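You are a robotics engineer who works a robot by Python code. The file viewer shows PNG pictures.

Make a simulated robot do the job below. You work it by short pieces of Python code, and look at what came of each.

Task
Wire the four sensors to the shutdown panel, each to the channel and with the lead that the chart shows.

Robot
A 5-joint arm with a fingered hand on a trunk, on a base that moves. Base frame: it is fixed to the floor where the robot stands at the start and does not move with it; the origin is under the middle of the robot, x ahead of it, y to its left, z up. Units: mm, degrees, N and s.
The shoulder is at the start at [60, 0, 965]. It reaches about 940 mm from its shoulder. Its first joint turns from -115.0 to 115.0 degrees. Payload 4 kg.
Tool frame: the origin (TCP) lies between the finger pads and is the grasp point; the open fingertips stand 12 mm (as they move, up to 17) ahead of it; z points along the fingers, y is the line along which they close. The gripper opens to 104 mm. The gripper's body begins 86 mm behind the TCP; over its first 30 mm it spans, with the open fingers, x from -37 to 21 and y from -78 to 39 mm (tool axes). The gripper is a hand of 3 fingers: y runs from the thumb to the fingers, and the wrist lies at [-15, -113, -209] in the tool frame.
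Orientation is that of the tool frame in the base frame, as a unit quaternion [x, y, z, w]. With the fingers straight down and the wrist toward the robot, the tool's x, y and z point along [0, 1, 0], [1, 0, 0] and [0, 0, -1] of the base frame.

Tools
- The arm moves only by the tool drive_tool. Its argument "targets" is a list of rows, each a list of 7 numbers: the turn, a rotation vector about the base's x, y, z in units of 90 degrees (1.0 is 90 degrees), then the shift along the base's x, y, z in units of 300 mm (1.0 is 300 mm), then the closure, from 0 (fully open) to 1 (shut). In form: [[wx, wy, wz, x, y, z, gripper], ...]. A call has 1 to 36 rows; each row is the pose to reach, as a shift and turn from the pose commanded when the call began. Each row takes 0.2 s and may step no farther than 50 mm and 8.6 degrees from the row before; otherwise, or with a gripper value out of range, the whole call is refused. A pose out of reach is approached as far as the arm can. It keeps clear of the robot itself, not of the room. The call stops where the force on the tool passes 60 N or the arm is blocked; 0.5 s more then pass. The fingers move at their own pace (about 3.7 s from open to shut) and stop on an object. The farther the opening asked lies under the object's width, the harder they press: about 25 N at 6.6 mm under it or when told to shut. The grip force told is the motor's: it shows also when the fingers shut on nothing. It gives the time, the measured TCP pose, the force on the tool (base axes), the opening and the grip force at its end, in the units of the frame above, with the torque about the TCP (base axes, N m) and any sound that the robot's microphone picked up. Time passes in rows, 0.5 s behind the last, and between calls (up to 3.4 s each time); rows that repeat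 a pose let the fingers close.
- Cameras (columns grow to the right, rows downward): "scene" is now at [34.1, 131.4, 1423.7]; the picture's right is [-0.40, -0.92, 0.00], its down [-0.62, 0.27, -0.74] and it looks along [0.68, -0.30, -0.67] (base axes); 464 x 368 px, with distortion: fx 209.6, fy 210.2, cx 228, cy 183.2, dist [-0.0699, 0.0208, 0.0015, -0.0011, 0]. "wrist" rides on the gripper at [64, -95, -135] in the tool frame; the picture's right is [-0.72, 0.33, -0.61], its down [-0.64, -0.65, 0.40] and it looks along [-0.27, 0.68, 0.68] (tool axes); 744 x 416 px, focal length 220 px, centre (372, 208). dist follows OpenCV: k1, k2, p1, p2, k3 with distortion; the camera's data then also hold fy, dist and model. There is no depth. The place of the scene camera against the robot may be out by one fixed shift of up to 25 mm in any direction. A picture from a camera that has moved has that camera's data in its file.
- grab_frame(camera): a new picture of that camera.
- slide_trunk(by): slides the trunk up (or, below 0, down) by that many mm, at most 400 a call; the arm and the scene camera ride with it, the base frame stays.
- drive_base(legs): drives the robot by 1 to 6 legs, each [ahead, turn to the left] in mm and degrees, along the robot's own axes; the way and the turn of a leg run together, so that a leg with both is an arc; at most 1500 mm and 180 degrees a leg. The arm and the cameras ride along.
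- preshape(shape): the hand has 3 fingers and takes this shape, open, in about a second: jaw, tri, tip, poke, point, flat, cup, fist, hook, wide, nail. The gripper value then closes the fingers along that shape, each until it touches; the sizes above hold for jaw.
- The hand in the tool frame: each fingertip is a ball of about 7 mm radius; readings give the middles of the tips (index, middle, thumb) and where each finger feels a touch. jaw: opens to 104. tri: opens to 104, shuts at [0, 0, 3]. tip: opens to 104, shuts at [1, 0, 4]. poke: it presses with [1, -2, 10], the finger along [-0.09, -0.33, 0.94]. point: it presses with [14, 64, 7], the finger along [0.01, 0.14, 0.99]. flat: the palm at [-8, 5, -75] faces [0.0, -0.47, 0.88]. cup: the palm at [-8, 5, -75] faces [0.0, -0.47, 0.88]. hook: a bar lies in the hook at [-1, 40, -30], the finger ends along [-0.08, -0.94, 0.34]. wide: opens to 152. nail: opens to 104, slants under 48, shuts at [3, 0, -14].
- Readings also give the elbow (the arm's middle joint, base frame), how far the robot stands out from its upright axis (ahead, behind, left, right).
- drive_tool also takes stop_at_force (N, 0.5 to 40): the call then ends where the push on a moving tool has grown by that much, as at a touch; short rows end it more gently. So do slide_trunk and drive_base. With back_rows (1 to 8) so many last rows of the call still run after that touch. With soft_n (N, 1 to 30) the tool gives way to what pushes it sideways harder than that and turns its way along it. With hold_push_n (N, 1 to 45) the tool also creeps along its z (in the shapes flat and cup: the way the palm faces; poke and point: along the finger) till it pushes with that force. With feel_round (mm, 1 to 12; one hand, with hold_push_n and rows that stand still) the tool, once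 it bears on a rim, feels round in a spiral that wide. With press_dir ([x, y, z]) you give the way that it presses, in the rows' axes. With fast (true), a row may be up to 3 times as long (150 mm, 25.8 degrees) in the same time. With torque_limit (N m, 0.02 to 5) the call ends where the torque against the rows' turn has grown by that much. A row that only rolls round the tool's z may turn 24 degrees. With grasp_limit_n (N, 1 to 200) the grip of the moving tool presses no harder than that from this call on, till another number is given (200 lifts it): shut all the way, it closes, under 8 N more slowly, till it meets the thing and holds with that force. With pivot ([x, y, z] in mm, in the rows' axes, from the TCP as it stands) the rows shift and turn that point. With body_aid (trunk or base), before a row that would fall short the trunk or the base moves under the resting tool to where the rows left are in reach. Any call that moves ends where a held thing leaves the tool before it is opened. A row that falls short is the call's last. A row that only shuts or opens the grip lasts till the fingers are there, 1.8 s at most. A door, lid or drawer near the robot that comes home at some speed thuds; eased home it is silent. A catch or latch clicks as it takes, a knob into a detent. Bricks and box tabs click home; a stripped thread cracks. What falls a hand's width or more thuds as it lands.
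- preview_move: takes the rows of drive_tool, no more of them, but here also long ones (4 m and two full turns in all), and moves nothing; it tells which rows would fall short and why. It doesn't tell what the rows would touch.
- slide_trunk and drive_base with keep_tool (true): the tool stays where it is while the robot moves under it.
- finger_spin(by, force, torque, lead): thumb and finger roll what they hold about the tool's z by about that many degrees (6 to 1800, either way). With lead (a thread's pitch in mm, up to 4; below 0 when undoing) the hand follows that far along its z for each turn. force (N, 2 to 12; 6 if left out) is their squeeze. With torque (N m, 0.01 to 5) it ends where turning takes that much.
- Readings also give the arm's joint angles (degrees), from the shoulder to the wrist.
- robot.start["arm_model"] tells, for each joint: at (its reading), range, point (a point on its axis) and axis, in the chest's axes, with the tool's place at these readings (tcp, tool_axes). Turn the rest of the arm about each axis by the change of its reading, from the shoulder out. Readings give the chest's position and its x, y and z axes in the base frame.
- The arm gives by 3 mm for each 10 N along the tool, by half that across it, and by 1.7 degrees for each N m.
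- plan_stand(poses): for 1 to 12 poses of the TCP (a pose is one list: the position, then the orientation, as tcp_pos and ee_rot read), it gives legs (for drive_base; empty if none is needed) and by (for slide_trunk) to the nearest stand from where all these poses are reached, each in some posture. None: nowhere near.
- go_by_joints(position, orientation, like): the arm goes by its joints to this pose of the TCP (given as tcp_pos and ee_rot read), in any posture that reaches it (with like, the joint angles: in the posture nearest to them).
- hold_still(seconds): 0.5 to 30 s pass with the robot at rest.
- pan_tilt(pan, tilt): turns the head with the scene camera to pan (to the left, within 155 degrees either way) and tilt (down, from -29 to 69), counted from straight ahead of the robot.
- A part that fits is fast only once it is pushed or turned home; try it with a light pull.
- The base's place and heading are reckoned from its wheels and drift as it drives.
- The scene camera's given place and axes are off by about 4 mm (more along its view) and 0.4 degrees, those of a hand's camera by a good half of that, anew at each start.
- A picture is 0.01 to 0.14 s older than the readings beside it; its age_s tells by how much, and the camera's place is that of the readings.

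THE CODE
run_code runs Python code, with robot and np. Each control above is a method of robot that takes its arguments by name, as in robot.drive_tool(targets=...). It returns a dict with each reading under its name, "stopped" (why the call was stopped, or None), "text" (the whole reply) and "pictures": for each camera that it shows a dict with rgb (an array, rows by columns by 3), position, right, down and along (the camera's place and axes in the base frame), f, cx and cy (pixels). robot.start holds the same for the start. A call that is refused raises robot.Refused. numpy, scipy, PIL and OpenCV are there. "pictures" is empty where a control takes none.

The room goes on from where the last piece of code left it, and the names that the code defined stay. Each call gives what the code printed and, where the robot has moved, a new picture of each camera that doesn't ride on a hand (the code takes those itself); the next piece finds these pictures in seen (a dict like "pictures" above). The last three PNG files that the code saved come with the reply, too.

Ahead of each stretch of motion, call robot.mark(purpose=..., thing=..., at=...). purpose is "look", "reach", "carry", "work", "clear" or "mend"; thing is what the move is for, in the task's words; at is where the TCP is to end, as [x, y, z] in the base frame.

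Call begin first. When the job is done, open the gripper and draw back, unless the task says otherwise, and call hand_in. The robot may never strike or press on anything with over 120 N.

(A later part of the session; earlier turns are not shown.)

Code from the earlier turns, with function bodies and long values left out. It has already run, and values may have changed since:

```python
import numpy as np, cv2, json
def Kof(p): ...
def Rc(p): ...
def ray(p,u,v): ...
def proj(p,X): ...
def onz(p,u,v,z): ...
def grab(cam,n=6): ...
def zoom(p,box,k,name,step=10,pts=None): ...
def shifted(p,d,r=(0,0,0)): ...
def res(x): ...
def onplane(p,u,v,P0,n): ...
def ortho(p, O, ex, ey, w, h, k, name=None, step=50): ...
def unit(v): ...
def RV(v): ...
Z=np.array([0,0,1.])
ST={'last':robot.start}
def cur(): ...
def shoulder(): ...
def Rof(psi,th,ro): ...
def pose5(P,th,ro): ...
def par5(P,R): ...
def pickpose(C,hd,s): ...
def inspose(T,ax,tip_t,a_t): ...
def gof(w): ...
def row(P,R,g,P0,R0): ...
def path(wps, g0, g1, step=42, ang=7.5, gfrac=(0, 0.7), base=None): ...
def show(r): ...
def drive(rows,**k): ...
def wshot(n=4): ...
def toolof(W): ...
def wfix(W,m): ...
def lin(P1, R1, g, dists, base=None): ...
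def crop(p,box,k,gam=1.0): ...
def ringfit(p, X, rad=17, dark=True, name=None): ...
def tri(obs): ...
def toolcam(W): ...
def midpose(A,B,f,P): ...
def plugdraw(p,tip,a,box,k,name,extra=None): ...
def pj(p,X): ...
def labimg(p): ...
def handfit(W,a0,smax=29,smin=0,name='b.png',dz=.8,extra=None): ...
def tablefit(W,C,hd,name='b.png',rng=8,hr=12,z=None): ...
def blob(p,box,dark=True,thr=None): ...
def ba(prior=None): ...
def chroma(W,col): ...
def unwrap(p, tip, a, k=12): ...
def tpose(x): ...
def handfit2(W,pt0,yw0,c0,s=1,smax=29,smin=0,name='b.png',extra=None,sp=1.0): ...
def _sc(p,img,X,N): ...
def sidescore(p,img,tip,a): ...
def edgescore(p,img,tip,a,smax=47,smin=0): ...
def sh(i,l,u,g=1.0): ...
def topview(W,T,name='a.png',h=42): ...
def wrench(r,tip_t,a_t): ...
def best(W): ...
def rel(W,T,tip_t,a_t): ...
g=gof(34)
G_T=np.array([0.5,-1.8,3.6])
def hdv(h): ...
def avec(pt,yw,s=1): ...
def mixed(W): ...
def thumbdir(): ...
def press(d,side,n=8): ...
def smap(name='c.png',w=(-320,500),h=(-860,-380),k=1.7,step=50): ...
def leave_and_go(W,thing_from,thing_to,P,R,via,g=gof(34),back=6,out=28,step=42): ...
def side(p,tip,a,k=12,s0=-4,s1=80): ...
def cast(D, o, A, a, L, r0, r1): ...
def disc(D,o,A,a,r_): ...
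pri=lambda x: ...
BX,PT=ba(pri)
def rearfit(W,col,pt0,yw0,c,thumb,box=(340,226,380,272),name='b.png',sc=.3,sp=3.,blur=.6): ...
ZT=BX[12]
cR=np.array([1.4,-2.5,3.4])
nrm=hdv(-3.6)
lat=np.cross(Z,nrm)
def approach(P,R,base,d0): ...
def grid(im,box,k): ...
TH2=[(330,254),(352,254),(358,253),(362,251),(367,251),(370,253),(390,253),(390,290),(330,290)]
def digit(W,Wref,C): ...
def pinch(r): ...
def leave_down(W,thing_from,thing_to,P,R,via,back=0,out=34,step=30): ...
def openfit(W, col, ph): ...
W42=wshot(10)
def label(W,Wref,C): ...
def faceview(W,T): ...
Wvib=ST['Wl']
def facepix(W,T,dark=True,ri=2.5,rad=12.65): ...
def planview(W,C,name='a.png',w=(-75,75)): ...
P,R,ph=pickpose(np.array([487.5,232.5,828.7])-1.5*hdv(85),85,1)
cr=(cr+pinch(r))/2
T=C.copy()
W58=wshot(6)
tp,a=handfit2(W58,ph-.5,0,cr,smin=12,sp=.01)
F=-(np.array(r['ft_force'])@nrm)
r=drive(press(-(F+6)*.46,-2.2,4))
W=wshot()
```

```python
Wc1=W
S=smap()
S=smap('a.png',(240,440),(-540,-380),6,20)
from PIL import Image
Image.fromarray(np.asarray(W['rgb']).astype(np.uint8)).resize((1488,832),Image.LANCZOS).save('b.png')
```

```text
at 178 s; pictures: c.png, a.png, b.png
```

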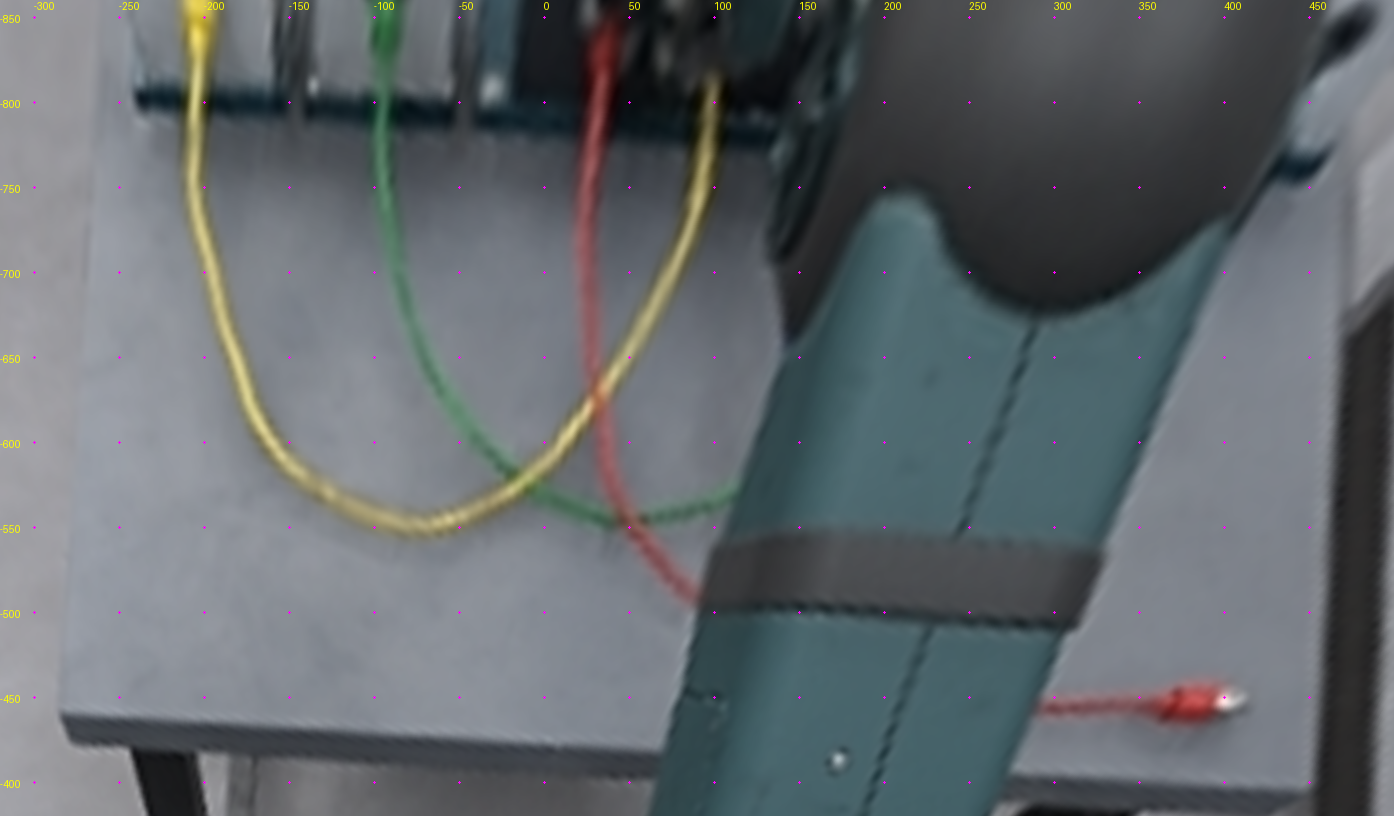

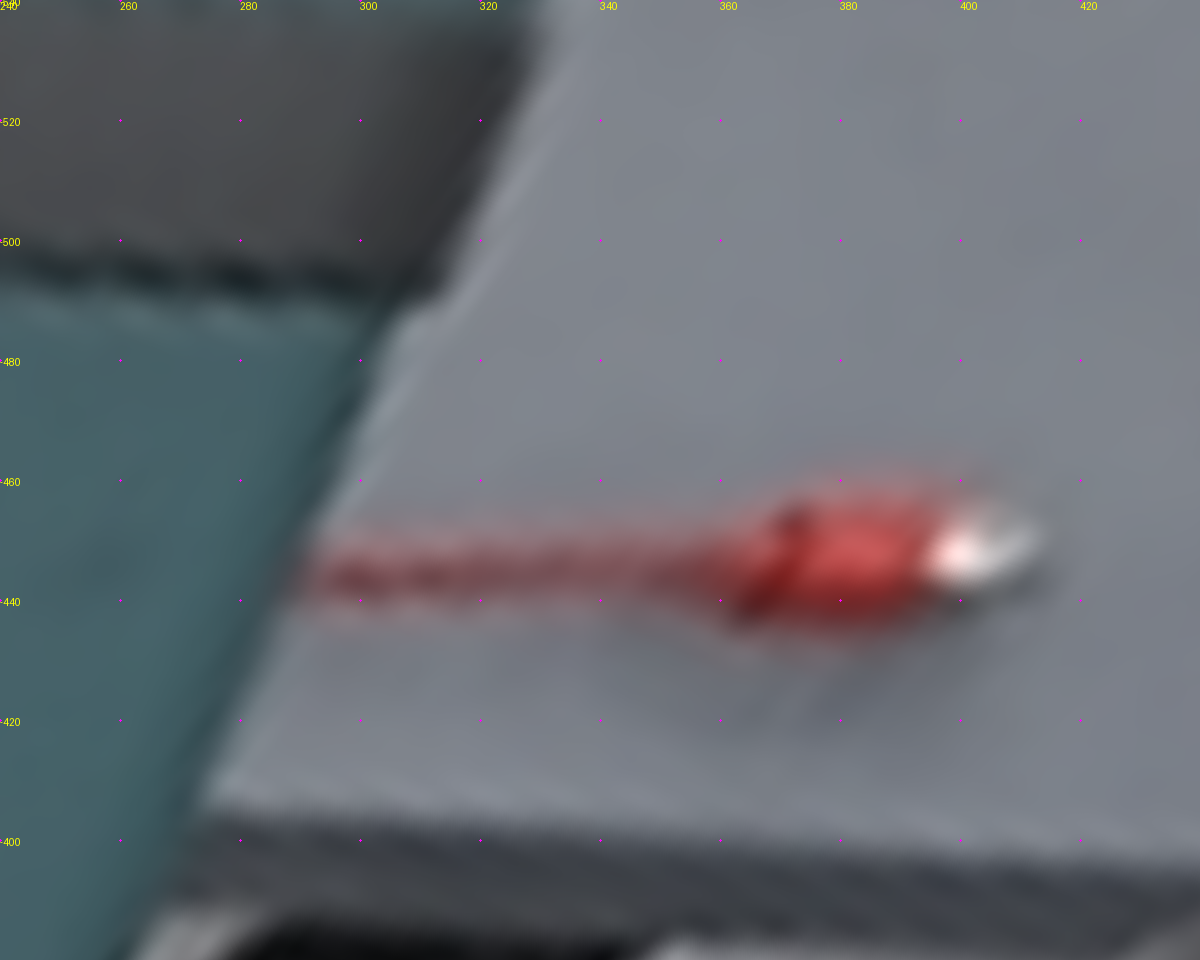

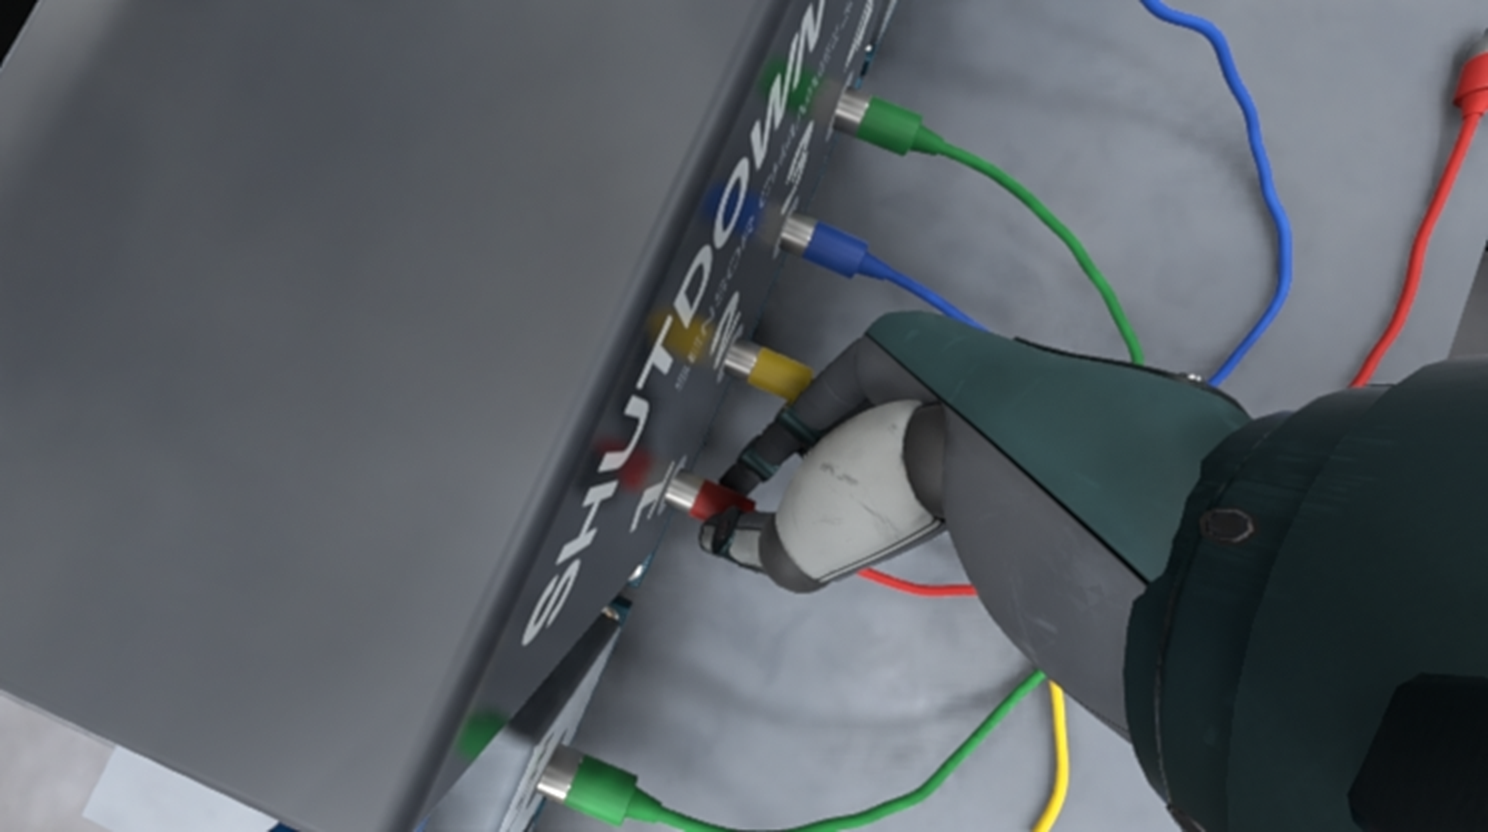

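```python
ortho(wfix(W,BX[6:12]),[0,0,ZT+8],[0,-1,0],[-1,0,0],(140,440),(-560,-380),4,'a.png',20)
for hd in (-92,-90,-88,-85,-80):
    P,R,ph=pickpose(np.array([447,-382,829.2])-1*hdv(hd),hd,-1)
    print(hd,P,ph,np.degrees(par5(P,R)[:4]),par5(P,R)[4])
    a_t=avec(ph,0,-1);tip_t=cR+36*a_t;P2,R2,t=inspose(PT['vib']-nrm*10,nrm,tip_t,a_t)
    print('   ins',P2,t,np.degrees(par5(P2,R2)[:4]),par5(P2+nrm*33,R2)[4],R2[:,2])
print(G_T,cR,g,gof(27),gof(34))
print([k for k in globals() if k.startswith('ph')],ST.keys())
```

```text
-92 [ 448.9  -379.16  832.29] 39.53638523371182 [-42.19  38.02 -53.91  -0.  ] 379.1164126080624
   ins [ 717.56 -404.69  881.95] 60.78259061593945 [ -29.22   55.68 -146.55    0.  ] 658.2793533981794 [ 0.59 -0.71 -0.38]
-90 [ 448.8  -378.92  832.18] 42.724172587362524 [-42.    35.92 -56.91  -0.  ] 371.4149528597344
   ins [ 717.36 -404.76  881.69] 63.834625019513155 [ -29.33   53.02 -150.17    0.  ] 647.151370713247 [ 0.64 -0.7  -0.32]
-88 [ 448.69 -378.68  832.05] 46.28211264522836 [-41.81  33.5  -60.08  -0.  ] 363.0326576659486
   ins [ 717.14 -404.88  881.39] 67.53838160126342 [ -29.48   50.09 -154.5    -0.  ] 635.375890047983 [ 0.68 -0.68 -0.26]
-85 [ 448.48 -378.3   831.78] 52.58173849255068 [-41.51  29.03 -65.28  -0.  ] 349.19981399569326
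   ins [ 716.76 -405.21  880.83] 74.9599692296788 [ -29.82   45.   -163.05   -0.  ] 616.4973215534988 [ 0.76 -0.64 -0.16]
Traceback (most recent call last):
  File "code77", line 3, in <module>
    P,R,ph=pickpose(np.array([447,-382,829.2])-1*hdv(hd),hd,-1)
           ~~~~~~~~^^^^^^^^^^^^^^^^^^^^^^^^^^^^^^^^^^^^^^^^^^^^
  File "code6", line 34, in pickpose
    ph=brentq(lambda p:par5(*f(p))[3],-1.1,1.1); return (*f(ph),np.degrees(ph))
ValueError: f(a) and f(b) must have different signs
at 178 s; pictures: a.png
```

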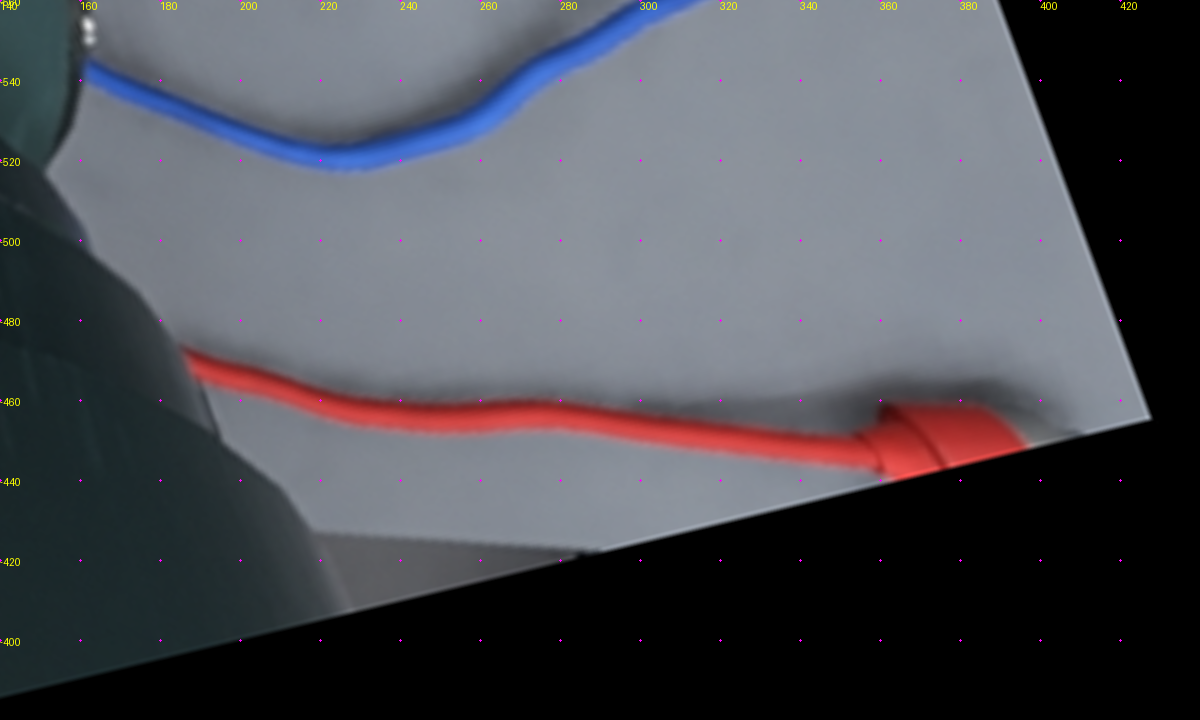

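```python
hd=-93.5
P,R,ph=pickpose(np.array([445.5,-382,829.2])-1*hdv(hd),hd,-1)
print(P,ph,np.degrees(par5(P,R)[:4]),par5(P,R)[4])
a_t=avec(ph,0,-1);tip_t=cR+36*a_t;P2,R2,t=inspose(PT['vib']-nrm*10,nrm,tip_t,a_t)
print('   ins',P2,t,np.degrees(par5(P2,R2)[:4]),par5(P2+nrm*33,R2)[4],R2[:,2])
print(G_T,cR,g,gof(27),gof(34),ST['gopen'])
A=best(W);print(np.degrees(par5(*A)[:4]))
rows=path([midpose(A,(P,R),.3,[660,-100,935]),(P+[0,0,30],R),(P+[0,0,3],R)],ST['gopen'],g,step=30,ang=7.8,base=A,gfrac=(.3,.7))
print(len(rows))
for q in rows:
    Pq=A[0]+np.array(q[3:6])*300;Rq=RV(np.array(q[:3])*np.pi/2)@A[1]
    print(Pq.round(),'index tip',(Pq+Rq@[2,30,3]).round(),'knuckle',(Pq+Rq@[5,50,-35]).round())
print(robot.preview_move(targets=rows)['text'])
```

```text
[ 447.47 -379.32  832.36] 37.49234031550542 [-42.43  39.32 -51.89  -0.  ] 383.03302011100266
   ins [ 717.68 -404.65  882.11] 58.94761884092869 [ -29.15   57.4  -144.36    0.  ] 665.667403576044 [ 0.56 -0.72 -0.41]
[ 0.5 -1.8  3.6] [ 1.4 -2.5  3.4] 0.6730769230769231 0.7403846153846154 0.6730769230769231 0.7403846153846154
[ -4.3   71.43 105.72   0.01]
21
[757. -27. 891.] index tip [759. -49. 870.] knuckle [744. -86. 886.]
[744. -34. 901.] index tip [748. -57. 881.] knuckle [736. -95. 898.]
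[724. -47. 914.] index tip [731. -70. 896.] knuckle [ 724. -108.  915.]
[705. -62. 925.] index tip [715. -85. 908.] knuckle [ 711. -123.  929.]
[686. -78. 931.] index tip [ 699. -101.  917.] knuckle [ 698. -137.  940.]
[667. -94. 935.] index tip [ 683. -116.  922.] knuckle [ 686. -151.  948.]
[ 648. -112.  935.] index tip [ 666. -133.  924.] knuckle [ 673. -165.  953.]
[ 630. -132.  933.] index tip [ 650. -152.  925.] knuckle [ 659. -180.  956.]
[ 612. -153.  931.] index tip [ 634. -172.  924.] knuckle [ 645. -196.  958.]
[ 594. -176.  928.] index tip [ 618. -193.  923.] knuckle [ 631. -213.  959.]
[ 576. -198.  924.] index tip [ 602. -214.  921.] knuckle [ 617. -229.  959.]
[ 559. -222.  921.] index tip [ 586. -235.  918.] knuckle [ 602. -245.  957.]
[ 542. -245.  916.] index tip [ 569. -257.  915.] knuckle [ 587. -261.  954.]
[ 525. -268.  911.] index tip [ 553. -278.  911.] knuckle [ 572. -277.  949.]
[ 508. -291.  906.] index tip [ 537. -299.  905.] knuckle [ 557. -293.  943.]
[ 492. -315.  899.] index tip [ 521. -321.  898.] knuckle [ 542. -309.  935.]
[ 476. -338.  892.] index tip [ 506. -342.  890.] knuckle [ 526. -326.  924.]
[ 460. -360.  882.] index tip [ 490. -364.  879.] knuckle [ 511. -343.  910.]
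[ 448. -379.  865.] index tip [ 478. -381.  861.] knuckle [ 499. -357.  889.]
[ 447. -379.  845.] index tip [ 477. -381.  841.] knuckle [ 499. -357.  870.]
[ 447. -379.  835.] index tip [ 477. -381.  832.] knuckle [ 499. -357.  860.]
every row is in reach
fingertips at the last pose, as now bent (base frame): [[455.0, -381.0, 831.0], [445.0, -350.0, 887.0], [432.0, -380.0, 833.0]]
at 178 s; pictures: scene
```

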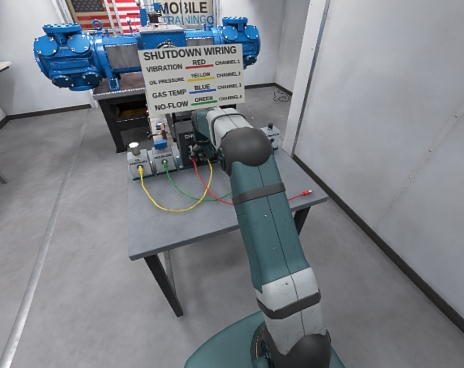

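```python
r=leave_down(W,'red lead plug in channel 1','red lead, free plug',P,R,[(.3,[660,-100,938])],back=8,out=27)
W=wshot()
print(openfit(W,'r',ph))
Image.fromarray(np.asarray(W['rgb']).astype(np.uint8)).resize((1488,832),Image.LANCZOS).save('c.png')
```

```text
{'stopped': None, 'time': 179.5, 'tcp_pos': [738.8, -36.9, 906.1], 'ee_rot': [0.916, -0.119, 0.21, -0.321], 'ft_force': [0.2, 0.2, 0.3], 'wrist_torque': [-0.03, 0.04, 0.02], 'grip_width': 29.0, 'grip_force': 0.0, 'fingertips': [[0.2, 20.6, 3.5], [-8.4, -4.2, -47.8], [0.2, -20.8, 3.2]]}
joint angles: [5.7, 37.8, 0.0, 72.9, 0.0, 50.7, 105.3] | joints allow a turn about the tool's z of: [0.0, 0.0]
{'stopped': None, 'time': 184.3, 'tcp_pos': [450.9, -377.6, 832.7], 'ee_rot': [0.691, 0.649, -0.231, 0.219], 'ft_force': [-0.4, 0.3, -0.9], 'wrist_torque': [0.02, -0.01, 0.05], 'grip_width': 34.4, 'grip_force': 0.0, 'fingertips': [[0.7, 24.3, 4.2], [-8.4, -4.2, -47.8], [0.3, -23.8, 2.6]]}
joint angles: [42.3, 18.9, 0.0, 125.5, 0.0, -15.0, -51.5] | joints allow a turn about the tool's z of: [0.0, 0.0]
pitch,yaw,along,y,z,cable [37.55  2.34 -1.8   1.83  1.33 -1.99  2.54  0.06] sd [0.22 0.41 0.55 0.35 0.29] rms 3.6 tip [-24.99   1.23  26.53]
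pinch at s= 32.096771954254834 plug y -1.8516129853973184
(np.float64(32.096771954254834), np.float64(-1.8516129853973184))
at 184 s; pictures: scene, b.png, c.png
```

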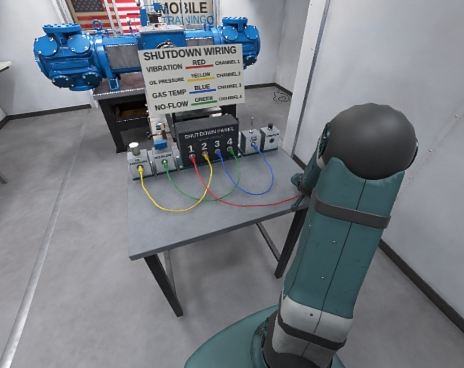

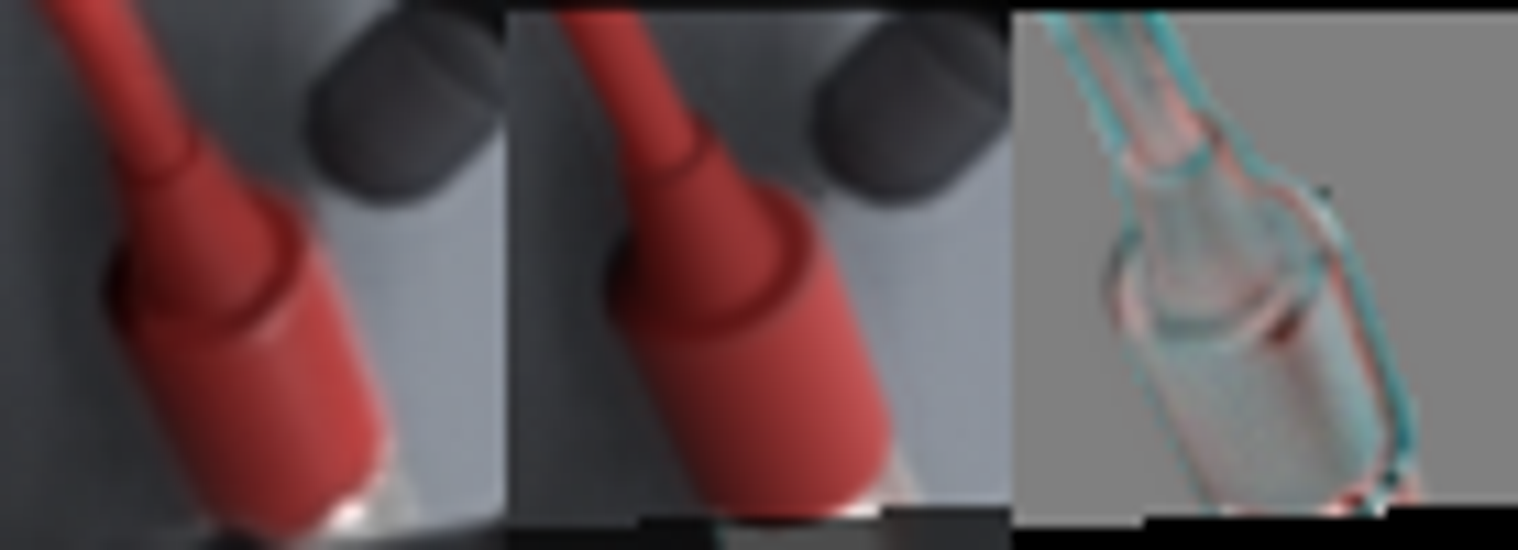

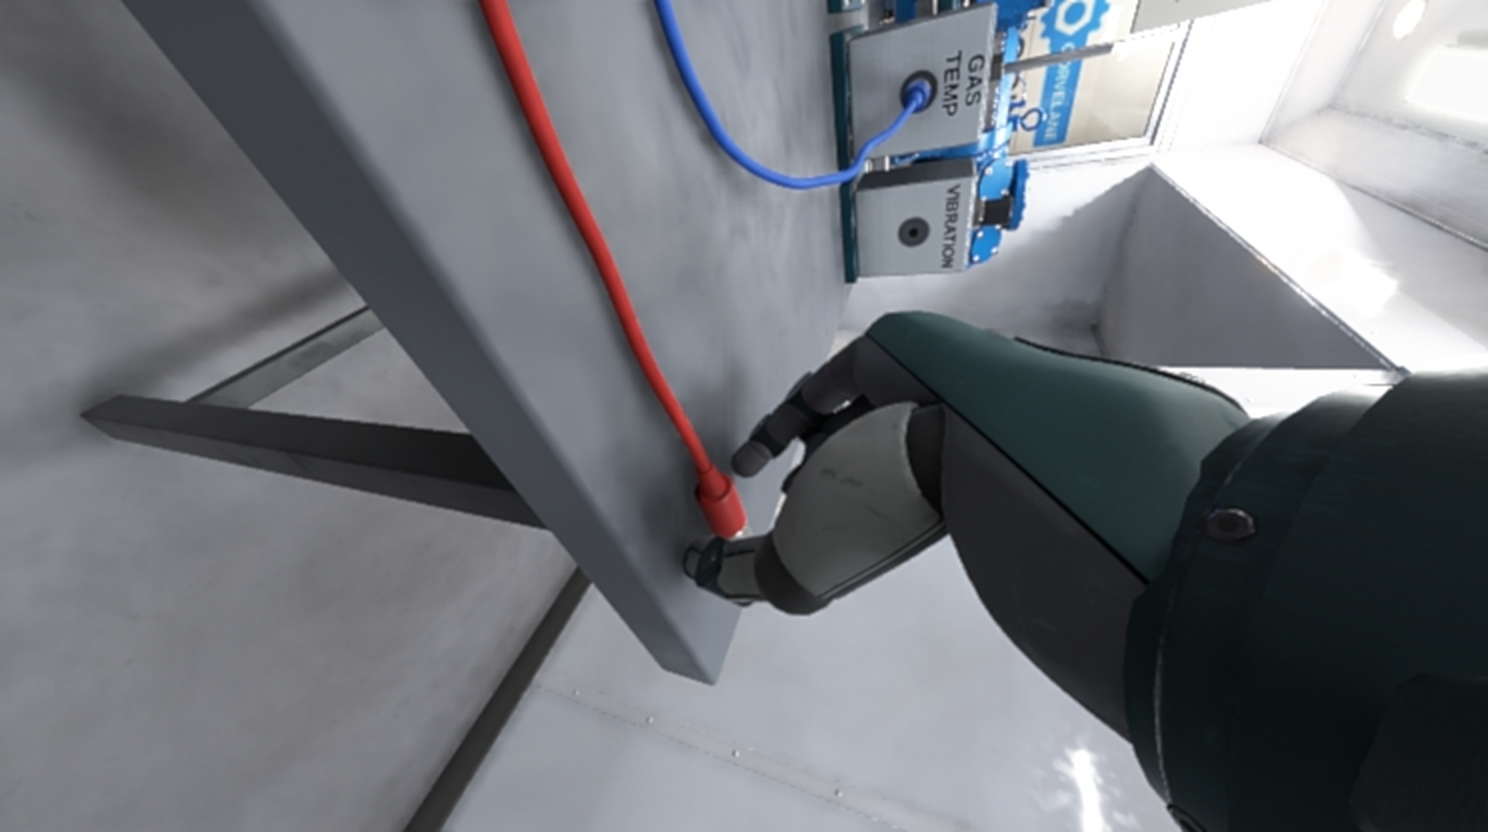

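```python
Wopen=W
print(best(W)[0],toolof(W)[0])
r=drive([[0,0,0,0,0,0,1.0]])
W=wshot()
tip_t,a_t=rearfit(W,'r',ph,0,pinch(r),TH2,sp=5,box=(338,222,380,268))
```

```text
[ 449.73 -378.59  832.53] [ 448.55 -379.57  832.37]
{'stopped': None, 'time': 186.2, 'tcp_pos': [450.9, -377.4, 832.7], 'ee_rot': [0.691, 0.649, -0.231, 0.219], 'ft_force': [-0.4, 0.0, -0.6], 'wrist_torque': [0.02, 0.0, -0.01], 'grip_width': 9.5, 'grip_force': 25.1, 'fingertips': [[1.0, 9.1, 4.3], [-8.3, -4.0, -52.9], [-0.2, -14.3, 1.8]]}
mean force: [-0.13, -0.08, -0.14] | touch: [[1.1, 4.6, 4.0], -, [0.2, -9.5, 1.4]] | joint angles: [42.3, 18.9, 0.0, 125.5, 0.0, -15.0, -51.4] | joints allow a turn about the tool's z of: [0.0, 0.0]
pitch,yaw,along,y,z,cable [38.51  4.77 -3.13 -0.33  0.63 -2.33  3.48  0.11] sd [0.97 1.06 0.61 0.24 0.21] rms 6.0 tip [-24.73  -0.12  23.77]
at 186 s; pictures: scene, b.png
```

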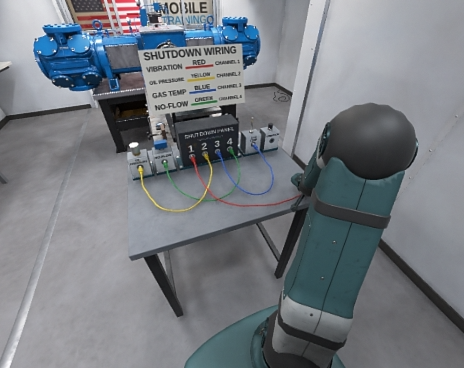

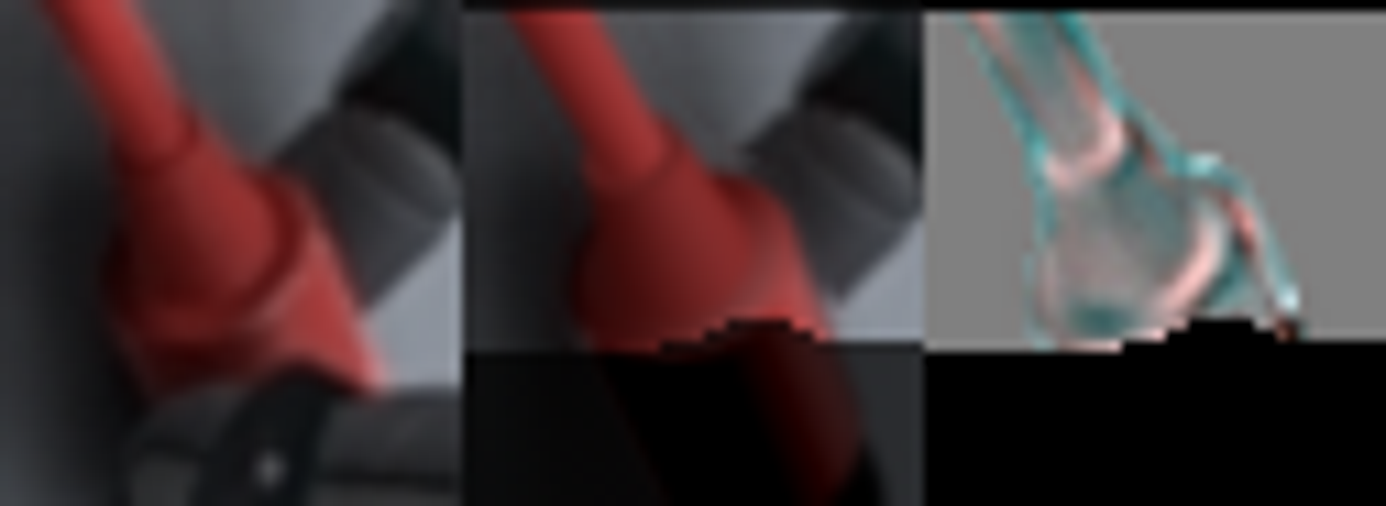

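```python
print(pinch(r),TH2)
rg=r;Wg=W
TH3=[(330,258),(356,258),(362,255),(368,255),(372,257),(390,257),(390,290),(330,290)]
for off in (4,6):
    tip_t,a_t=rearfit(W,'r',ph,1,pinch(r)-off*avec(ph,1,-1),TH3,sp=1,box=(338,222,380,268),sc=.6)
Cv=ringfit(wfix(W42,BX[6:12]),PT['vib'],20)[0];print(Cv,ringfit(wfix(W,BX[6:12]),PT['vib'],20))
Image.fromarray(np.hstack([faceview(w,Cv) for w in (W42,Wvib,W)])).save('a.png')
```

```text
[ 0.53 -2.53  2.88] [(330, 254), (352, 254), (358, 253), (362, 251), (367, 251), (370, 253), (390, 253), (390, 290), (330, 290)]
pitch,yaw,along,y,z,cable [36.73  2.14 -0.31 -0.56  1.09 -2.11  2.75 -0.03] sd [0.68 0.9  0.59 0.38 0.3 ] rms 4.4 tip [-24.22  -1.82  22.64]
pitch,yaw,along,y,z,cable [36.8   2.16  1.51 -0.71  1.05 -2.34  2.52 -0.03] sd [0.66 0.89 0.58 0.37 0.31] rms 4.4 tip [-24.09  -1.93  22.51]
[ 764.31 -411.5   883.43] (array([ 764.25, -412.31,  881.75]), np.float64(12.541615591526714), array([456.31, 115.77]))
at 186 s; pictures: b.png, a.png
```

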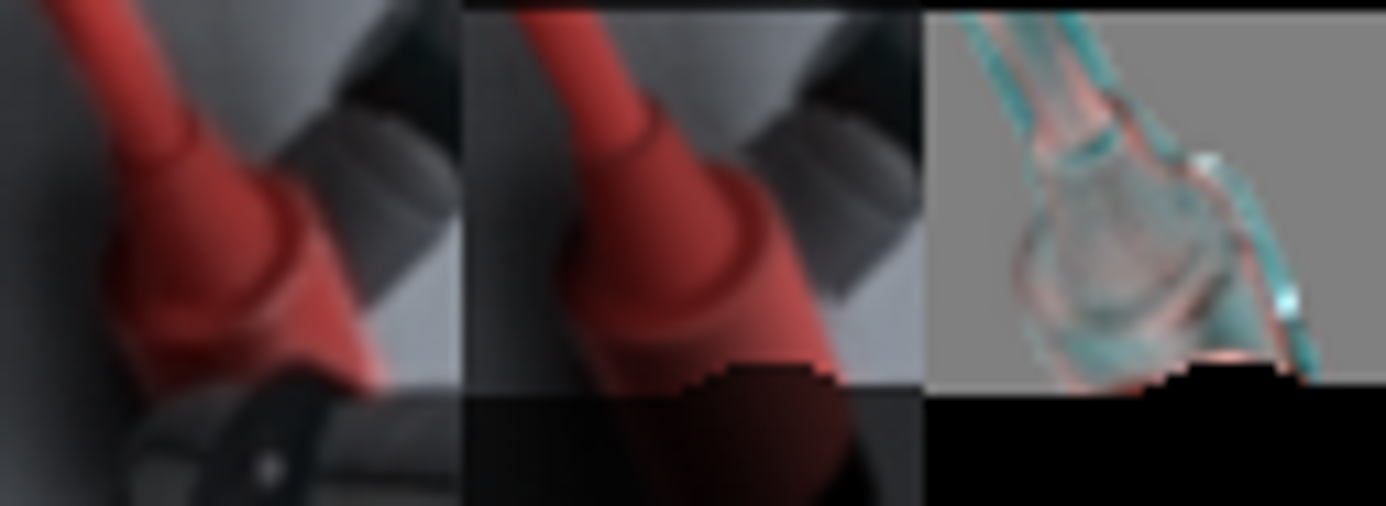

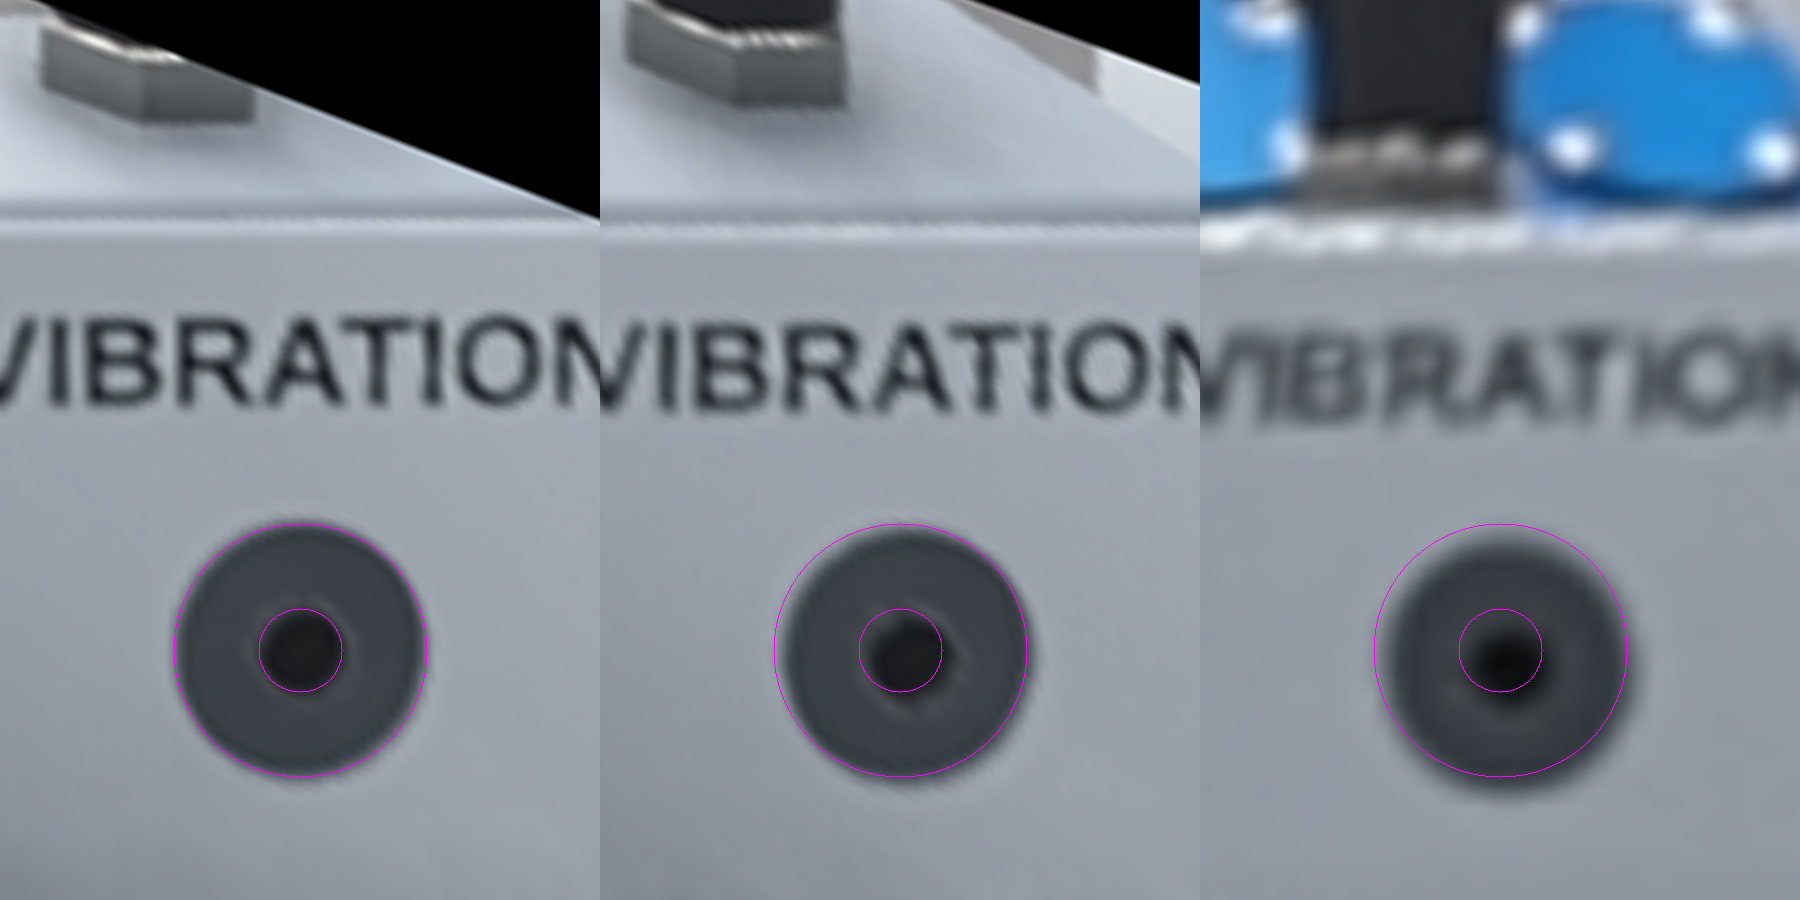

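```python
a_t=avec(37.2,1.5,-1);tip_t=pinch(rg)+32*a_t
T=PT['vib']+lat*1.0+Z*1.2
AX=unit(nrm+lat*np.radians(1.)+Z*np.radians(1.5))
P,R,t=inspose(T-nrm*10,AX,tip_t,a_t);print(P,t,par5(P+nrm*33,R)[4],R[:,2],tip_t)
A=best(W)
rows=path([midpose(A,(P,R),.05,A[0]+[10,0,36]),midpose(A,(P,R),.5,[555,-410,945]),midpose(A,(P,R),.97,P-nrm*48+[0,-8,12]),(P,R)],1,1,step=24,ang=7,base=A)
rows.append(rows[-1])
pv=robot.preview_move(targets=rows)['text'];print(len(rows),pv)
assert 'every row is in reach' in pv and par5(P+nrm*33,R)[4]<700
robot.mark(purpose='carry',thing='red lead plug to the vibration sensor',at=P.round().tolist())
r=drive(rows)
W=wshot()
T=label(W,W42,Cv);print(T)
tip_t,a_t=rearfit(W,'r',ph,1,pinch(r)-4*avec(ph,1,-1),TH3,sp=5,box=(338,222,380,268))
rel(W,T,tip_t,a_t)
Image.fromarray(np.hstack([faceview(W42,Cv),faceview(W,T)])).save('a.png')
Image.fromarray(np.asarray(W['rgb']).astype(np.uint8)).resize((1488,832),Image.LANCZOS).save('c.png')
```

```text
[ 721.34 -405.26  881.83] 60.15461596577634 659.1769356598176 [ 0.58 -0.73 -0.37] [-24.96  -1.69  22.22]
21 every row is in reach
fingertips at the last pose, as now bent (base frame): [[723.0, -405.0, 872.0], [697.0, -365.0, 908.0], [721.0, -414.0, 893.0]]
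{'stopped': None, 'time': 190.6, 'tcp_pos': [720.2, -403.8, 882.3], 'ee_rot': [-0.127, 0.818, -0.486, 0.281], 'ft_force': [-0.1, 0.1, 1.2], 'wrist_torque': [0.01, -0.02, -0.02], 'grip_width': 9.2, 'grip_force': 25.3, 'fingertips': [[1.0, 9.1, 4.3], [-9.5, -2.8, -58.3], [2.1, -13.2, 2.2]]}
touch: [[1.0, 5.7, 3.7], -, [2.2, -9.3, 1.9]] | joint angles: [29.1, 48.5, 0.0, 63.8, 0.0, 32.5, -144.3] | joints allow a turn about the tool's z of: [0.0, 0.0]
match 0.9581222
[ 764.19 -413.37  882.18]
pitch,yaw,along,y,z,cable [42.93  3.8  -2.88 -0.2   0.47  2.34 -0.92 -0.11] sd [0.82 1.22 0.63 0.24 0.18] rms 6.6 tip [-19.16   0.    23.47]
cam tip-socket (in,left,up) [-15.17  -1.44  -2.87] axis deg [-2.74 -3.59]
best tip-socket (in,left,up) [-15.02  -0.29  -2.5 ] axis deg [-2.66 -3.61]
at 191 s; pictures: scene, b.png, a.png, c.png
```

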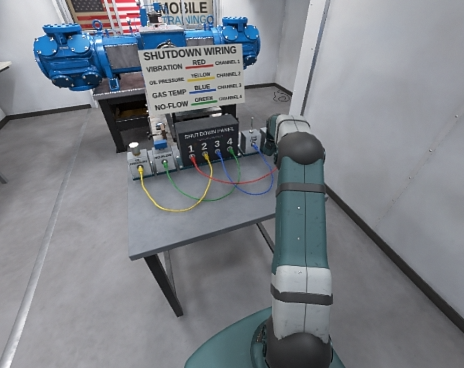

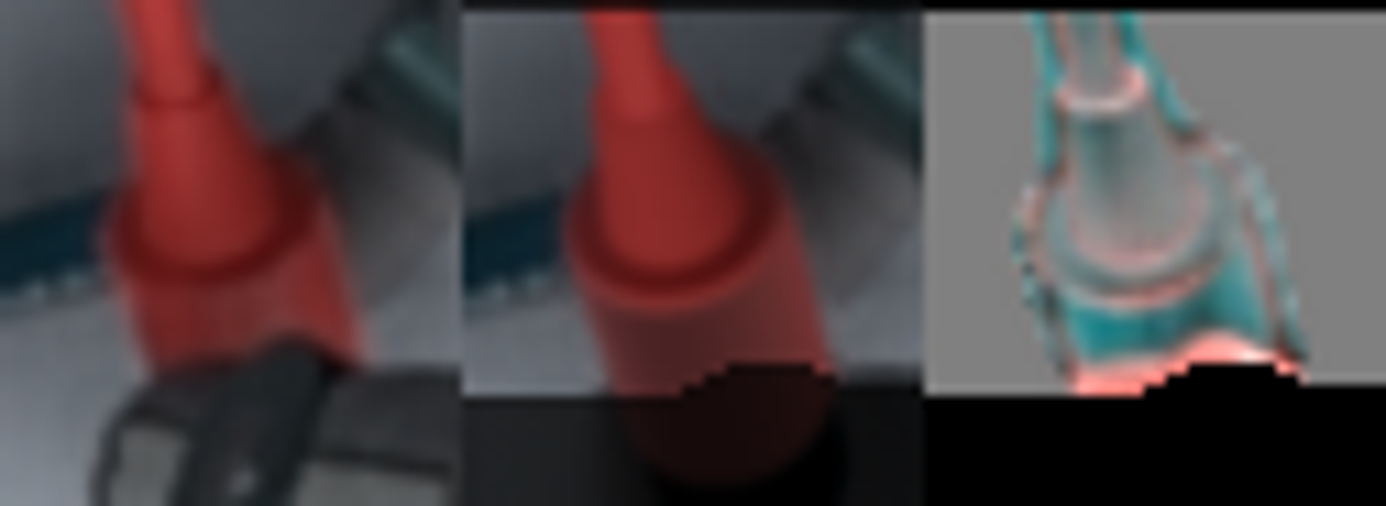

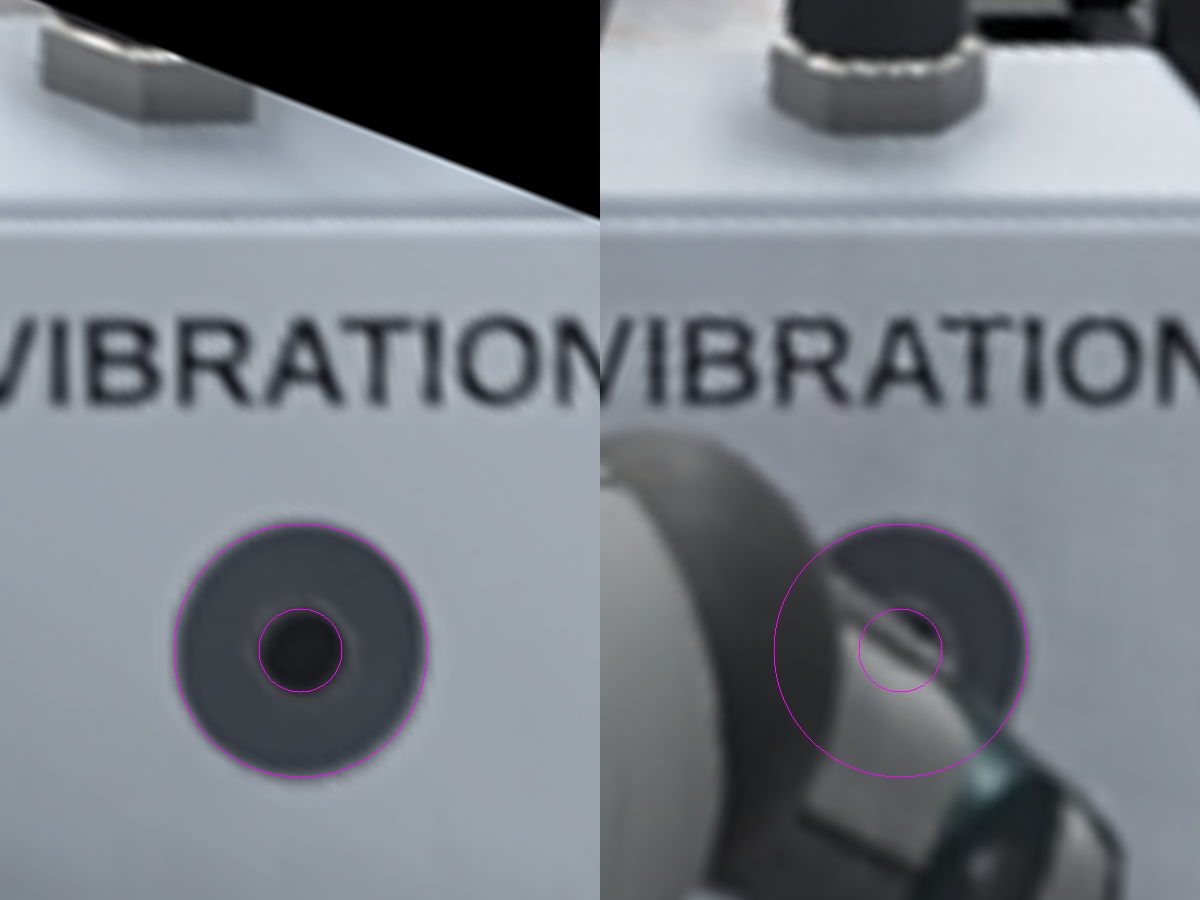

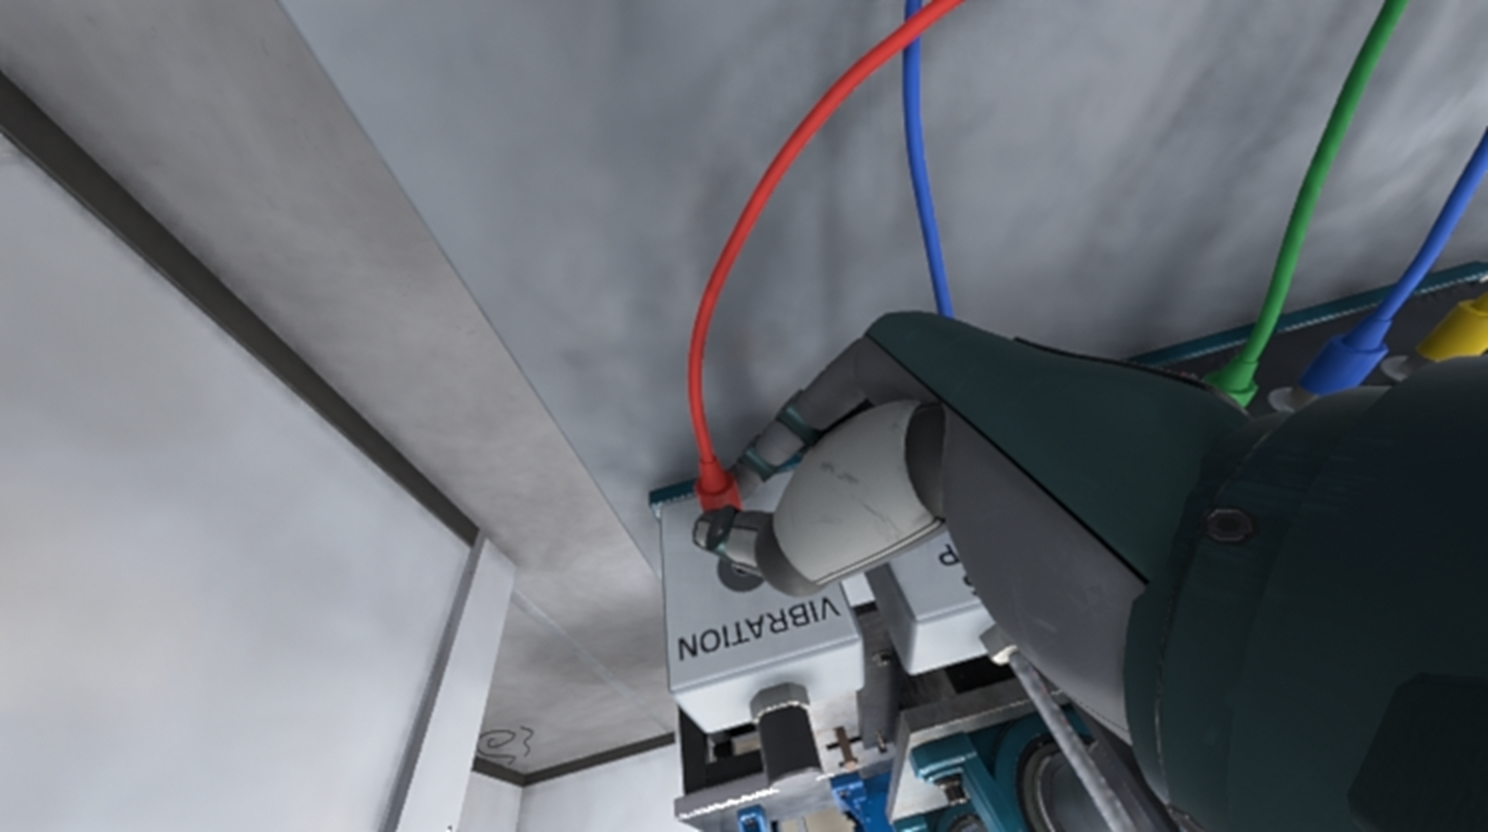

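```python
Wpre=W;rpre=r
print(pinch(r))
W=wshot(16)
TH4=[(330,255),(352,255),(358,254),(362,252),(367,252),(370,254),(390,254),(390,290),(330,290)]
for p0,off,sc in ((40,4,.3),(44,5,.3),(44,3,1.),(43,4.5,.6)):
    tip_t,a_t=rearfit(W,'r',p0,2,pinch(r)-off*avec(p0,2,-1),TH4,sp=5,box=(338,222,380,268),sc=sc)
    rel(W,T,tip_t,a_t)
```

```text
[ 1.58 -1.93  3.02]
pitch,yaw,along,y,z,cable [38.51 -3.67 -1.21 -0.34  0.69  0.96 -0.29 -0.07] sd [0.97 1.4  0.51 0.24 0.18] rms 3.6 tip [-22.09  -4.63  22.6 ]
cam tip-socket (in,left,up) [-13.6   -1.6    2.45] axis deg [-2.65  5.07]
best tip-socket (in,left,up) [-13.45  -0.45   2.82] axis deg [-2.57  5.06]
pitch,yaw,along,y,z,cable [38.89 -2.88 -0.75 -0.51  0.82  1.07 -0.36 -0.09] sd [0.99 1.41 0.53 0.25 0.18] rms 3.6 tip [-21.67  -4.37  22.25]
cam tip-socket (in,left,up) [-14.14  -1.46   2.22] axis deg [-2.59  4.2 ]
best tip-socket (in,left,up) [-13.99  -0.3    2.59] axis deg [-2.51  4.18]
pitch,yaw,along,y,z,cable [46.67  7.22 -1.66  0.56  1.83  1.27 -0.44  0.31] sd [0.61 1.03 0.99 0.54 0.39] rms 5.5 tip [-18.37   2.85  27.04]
cam tip-socket (in,left,up) [-13.45  -2.89  -6.92] axis deg [-4.21 -8.4 ]
best tip-socket (in,left,up) [-13.3   -1.73  -6.55] axis deg [-4.13 -8.41]
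pitch,yaw,along,y,z,cable [39.35 -3.3  -1.23 -0.68  0.85  0.6  -0.1  -0.08] sd [0.92 1.44 0.67 0.44 0.31] rms 3.6 tip [-21.39  -4.77  22.59]
cam tip-socket (in,left,up) [-14.15  -2.03   2.34] axis deg [-3.2   4.34]
best tip-socket (in,left,up) [-14.    -0.88   2.71] axis deg [-3.12  4.32]
at 191 s; pictures: b.png
```

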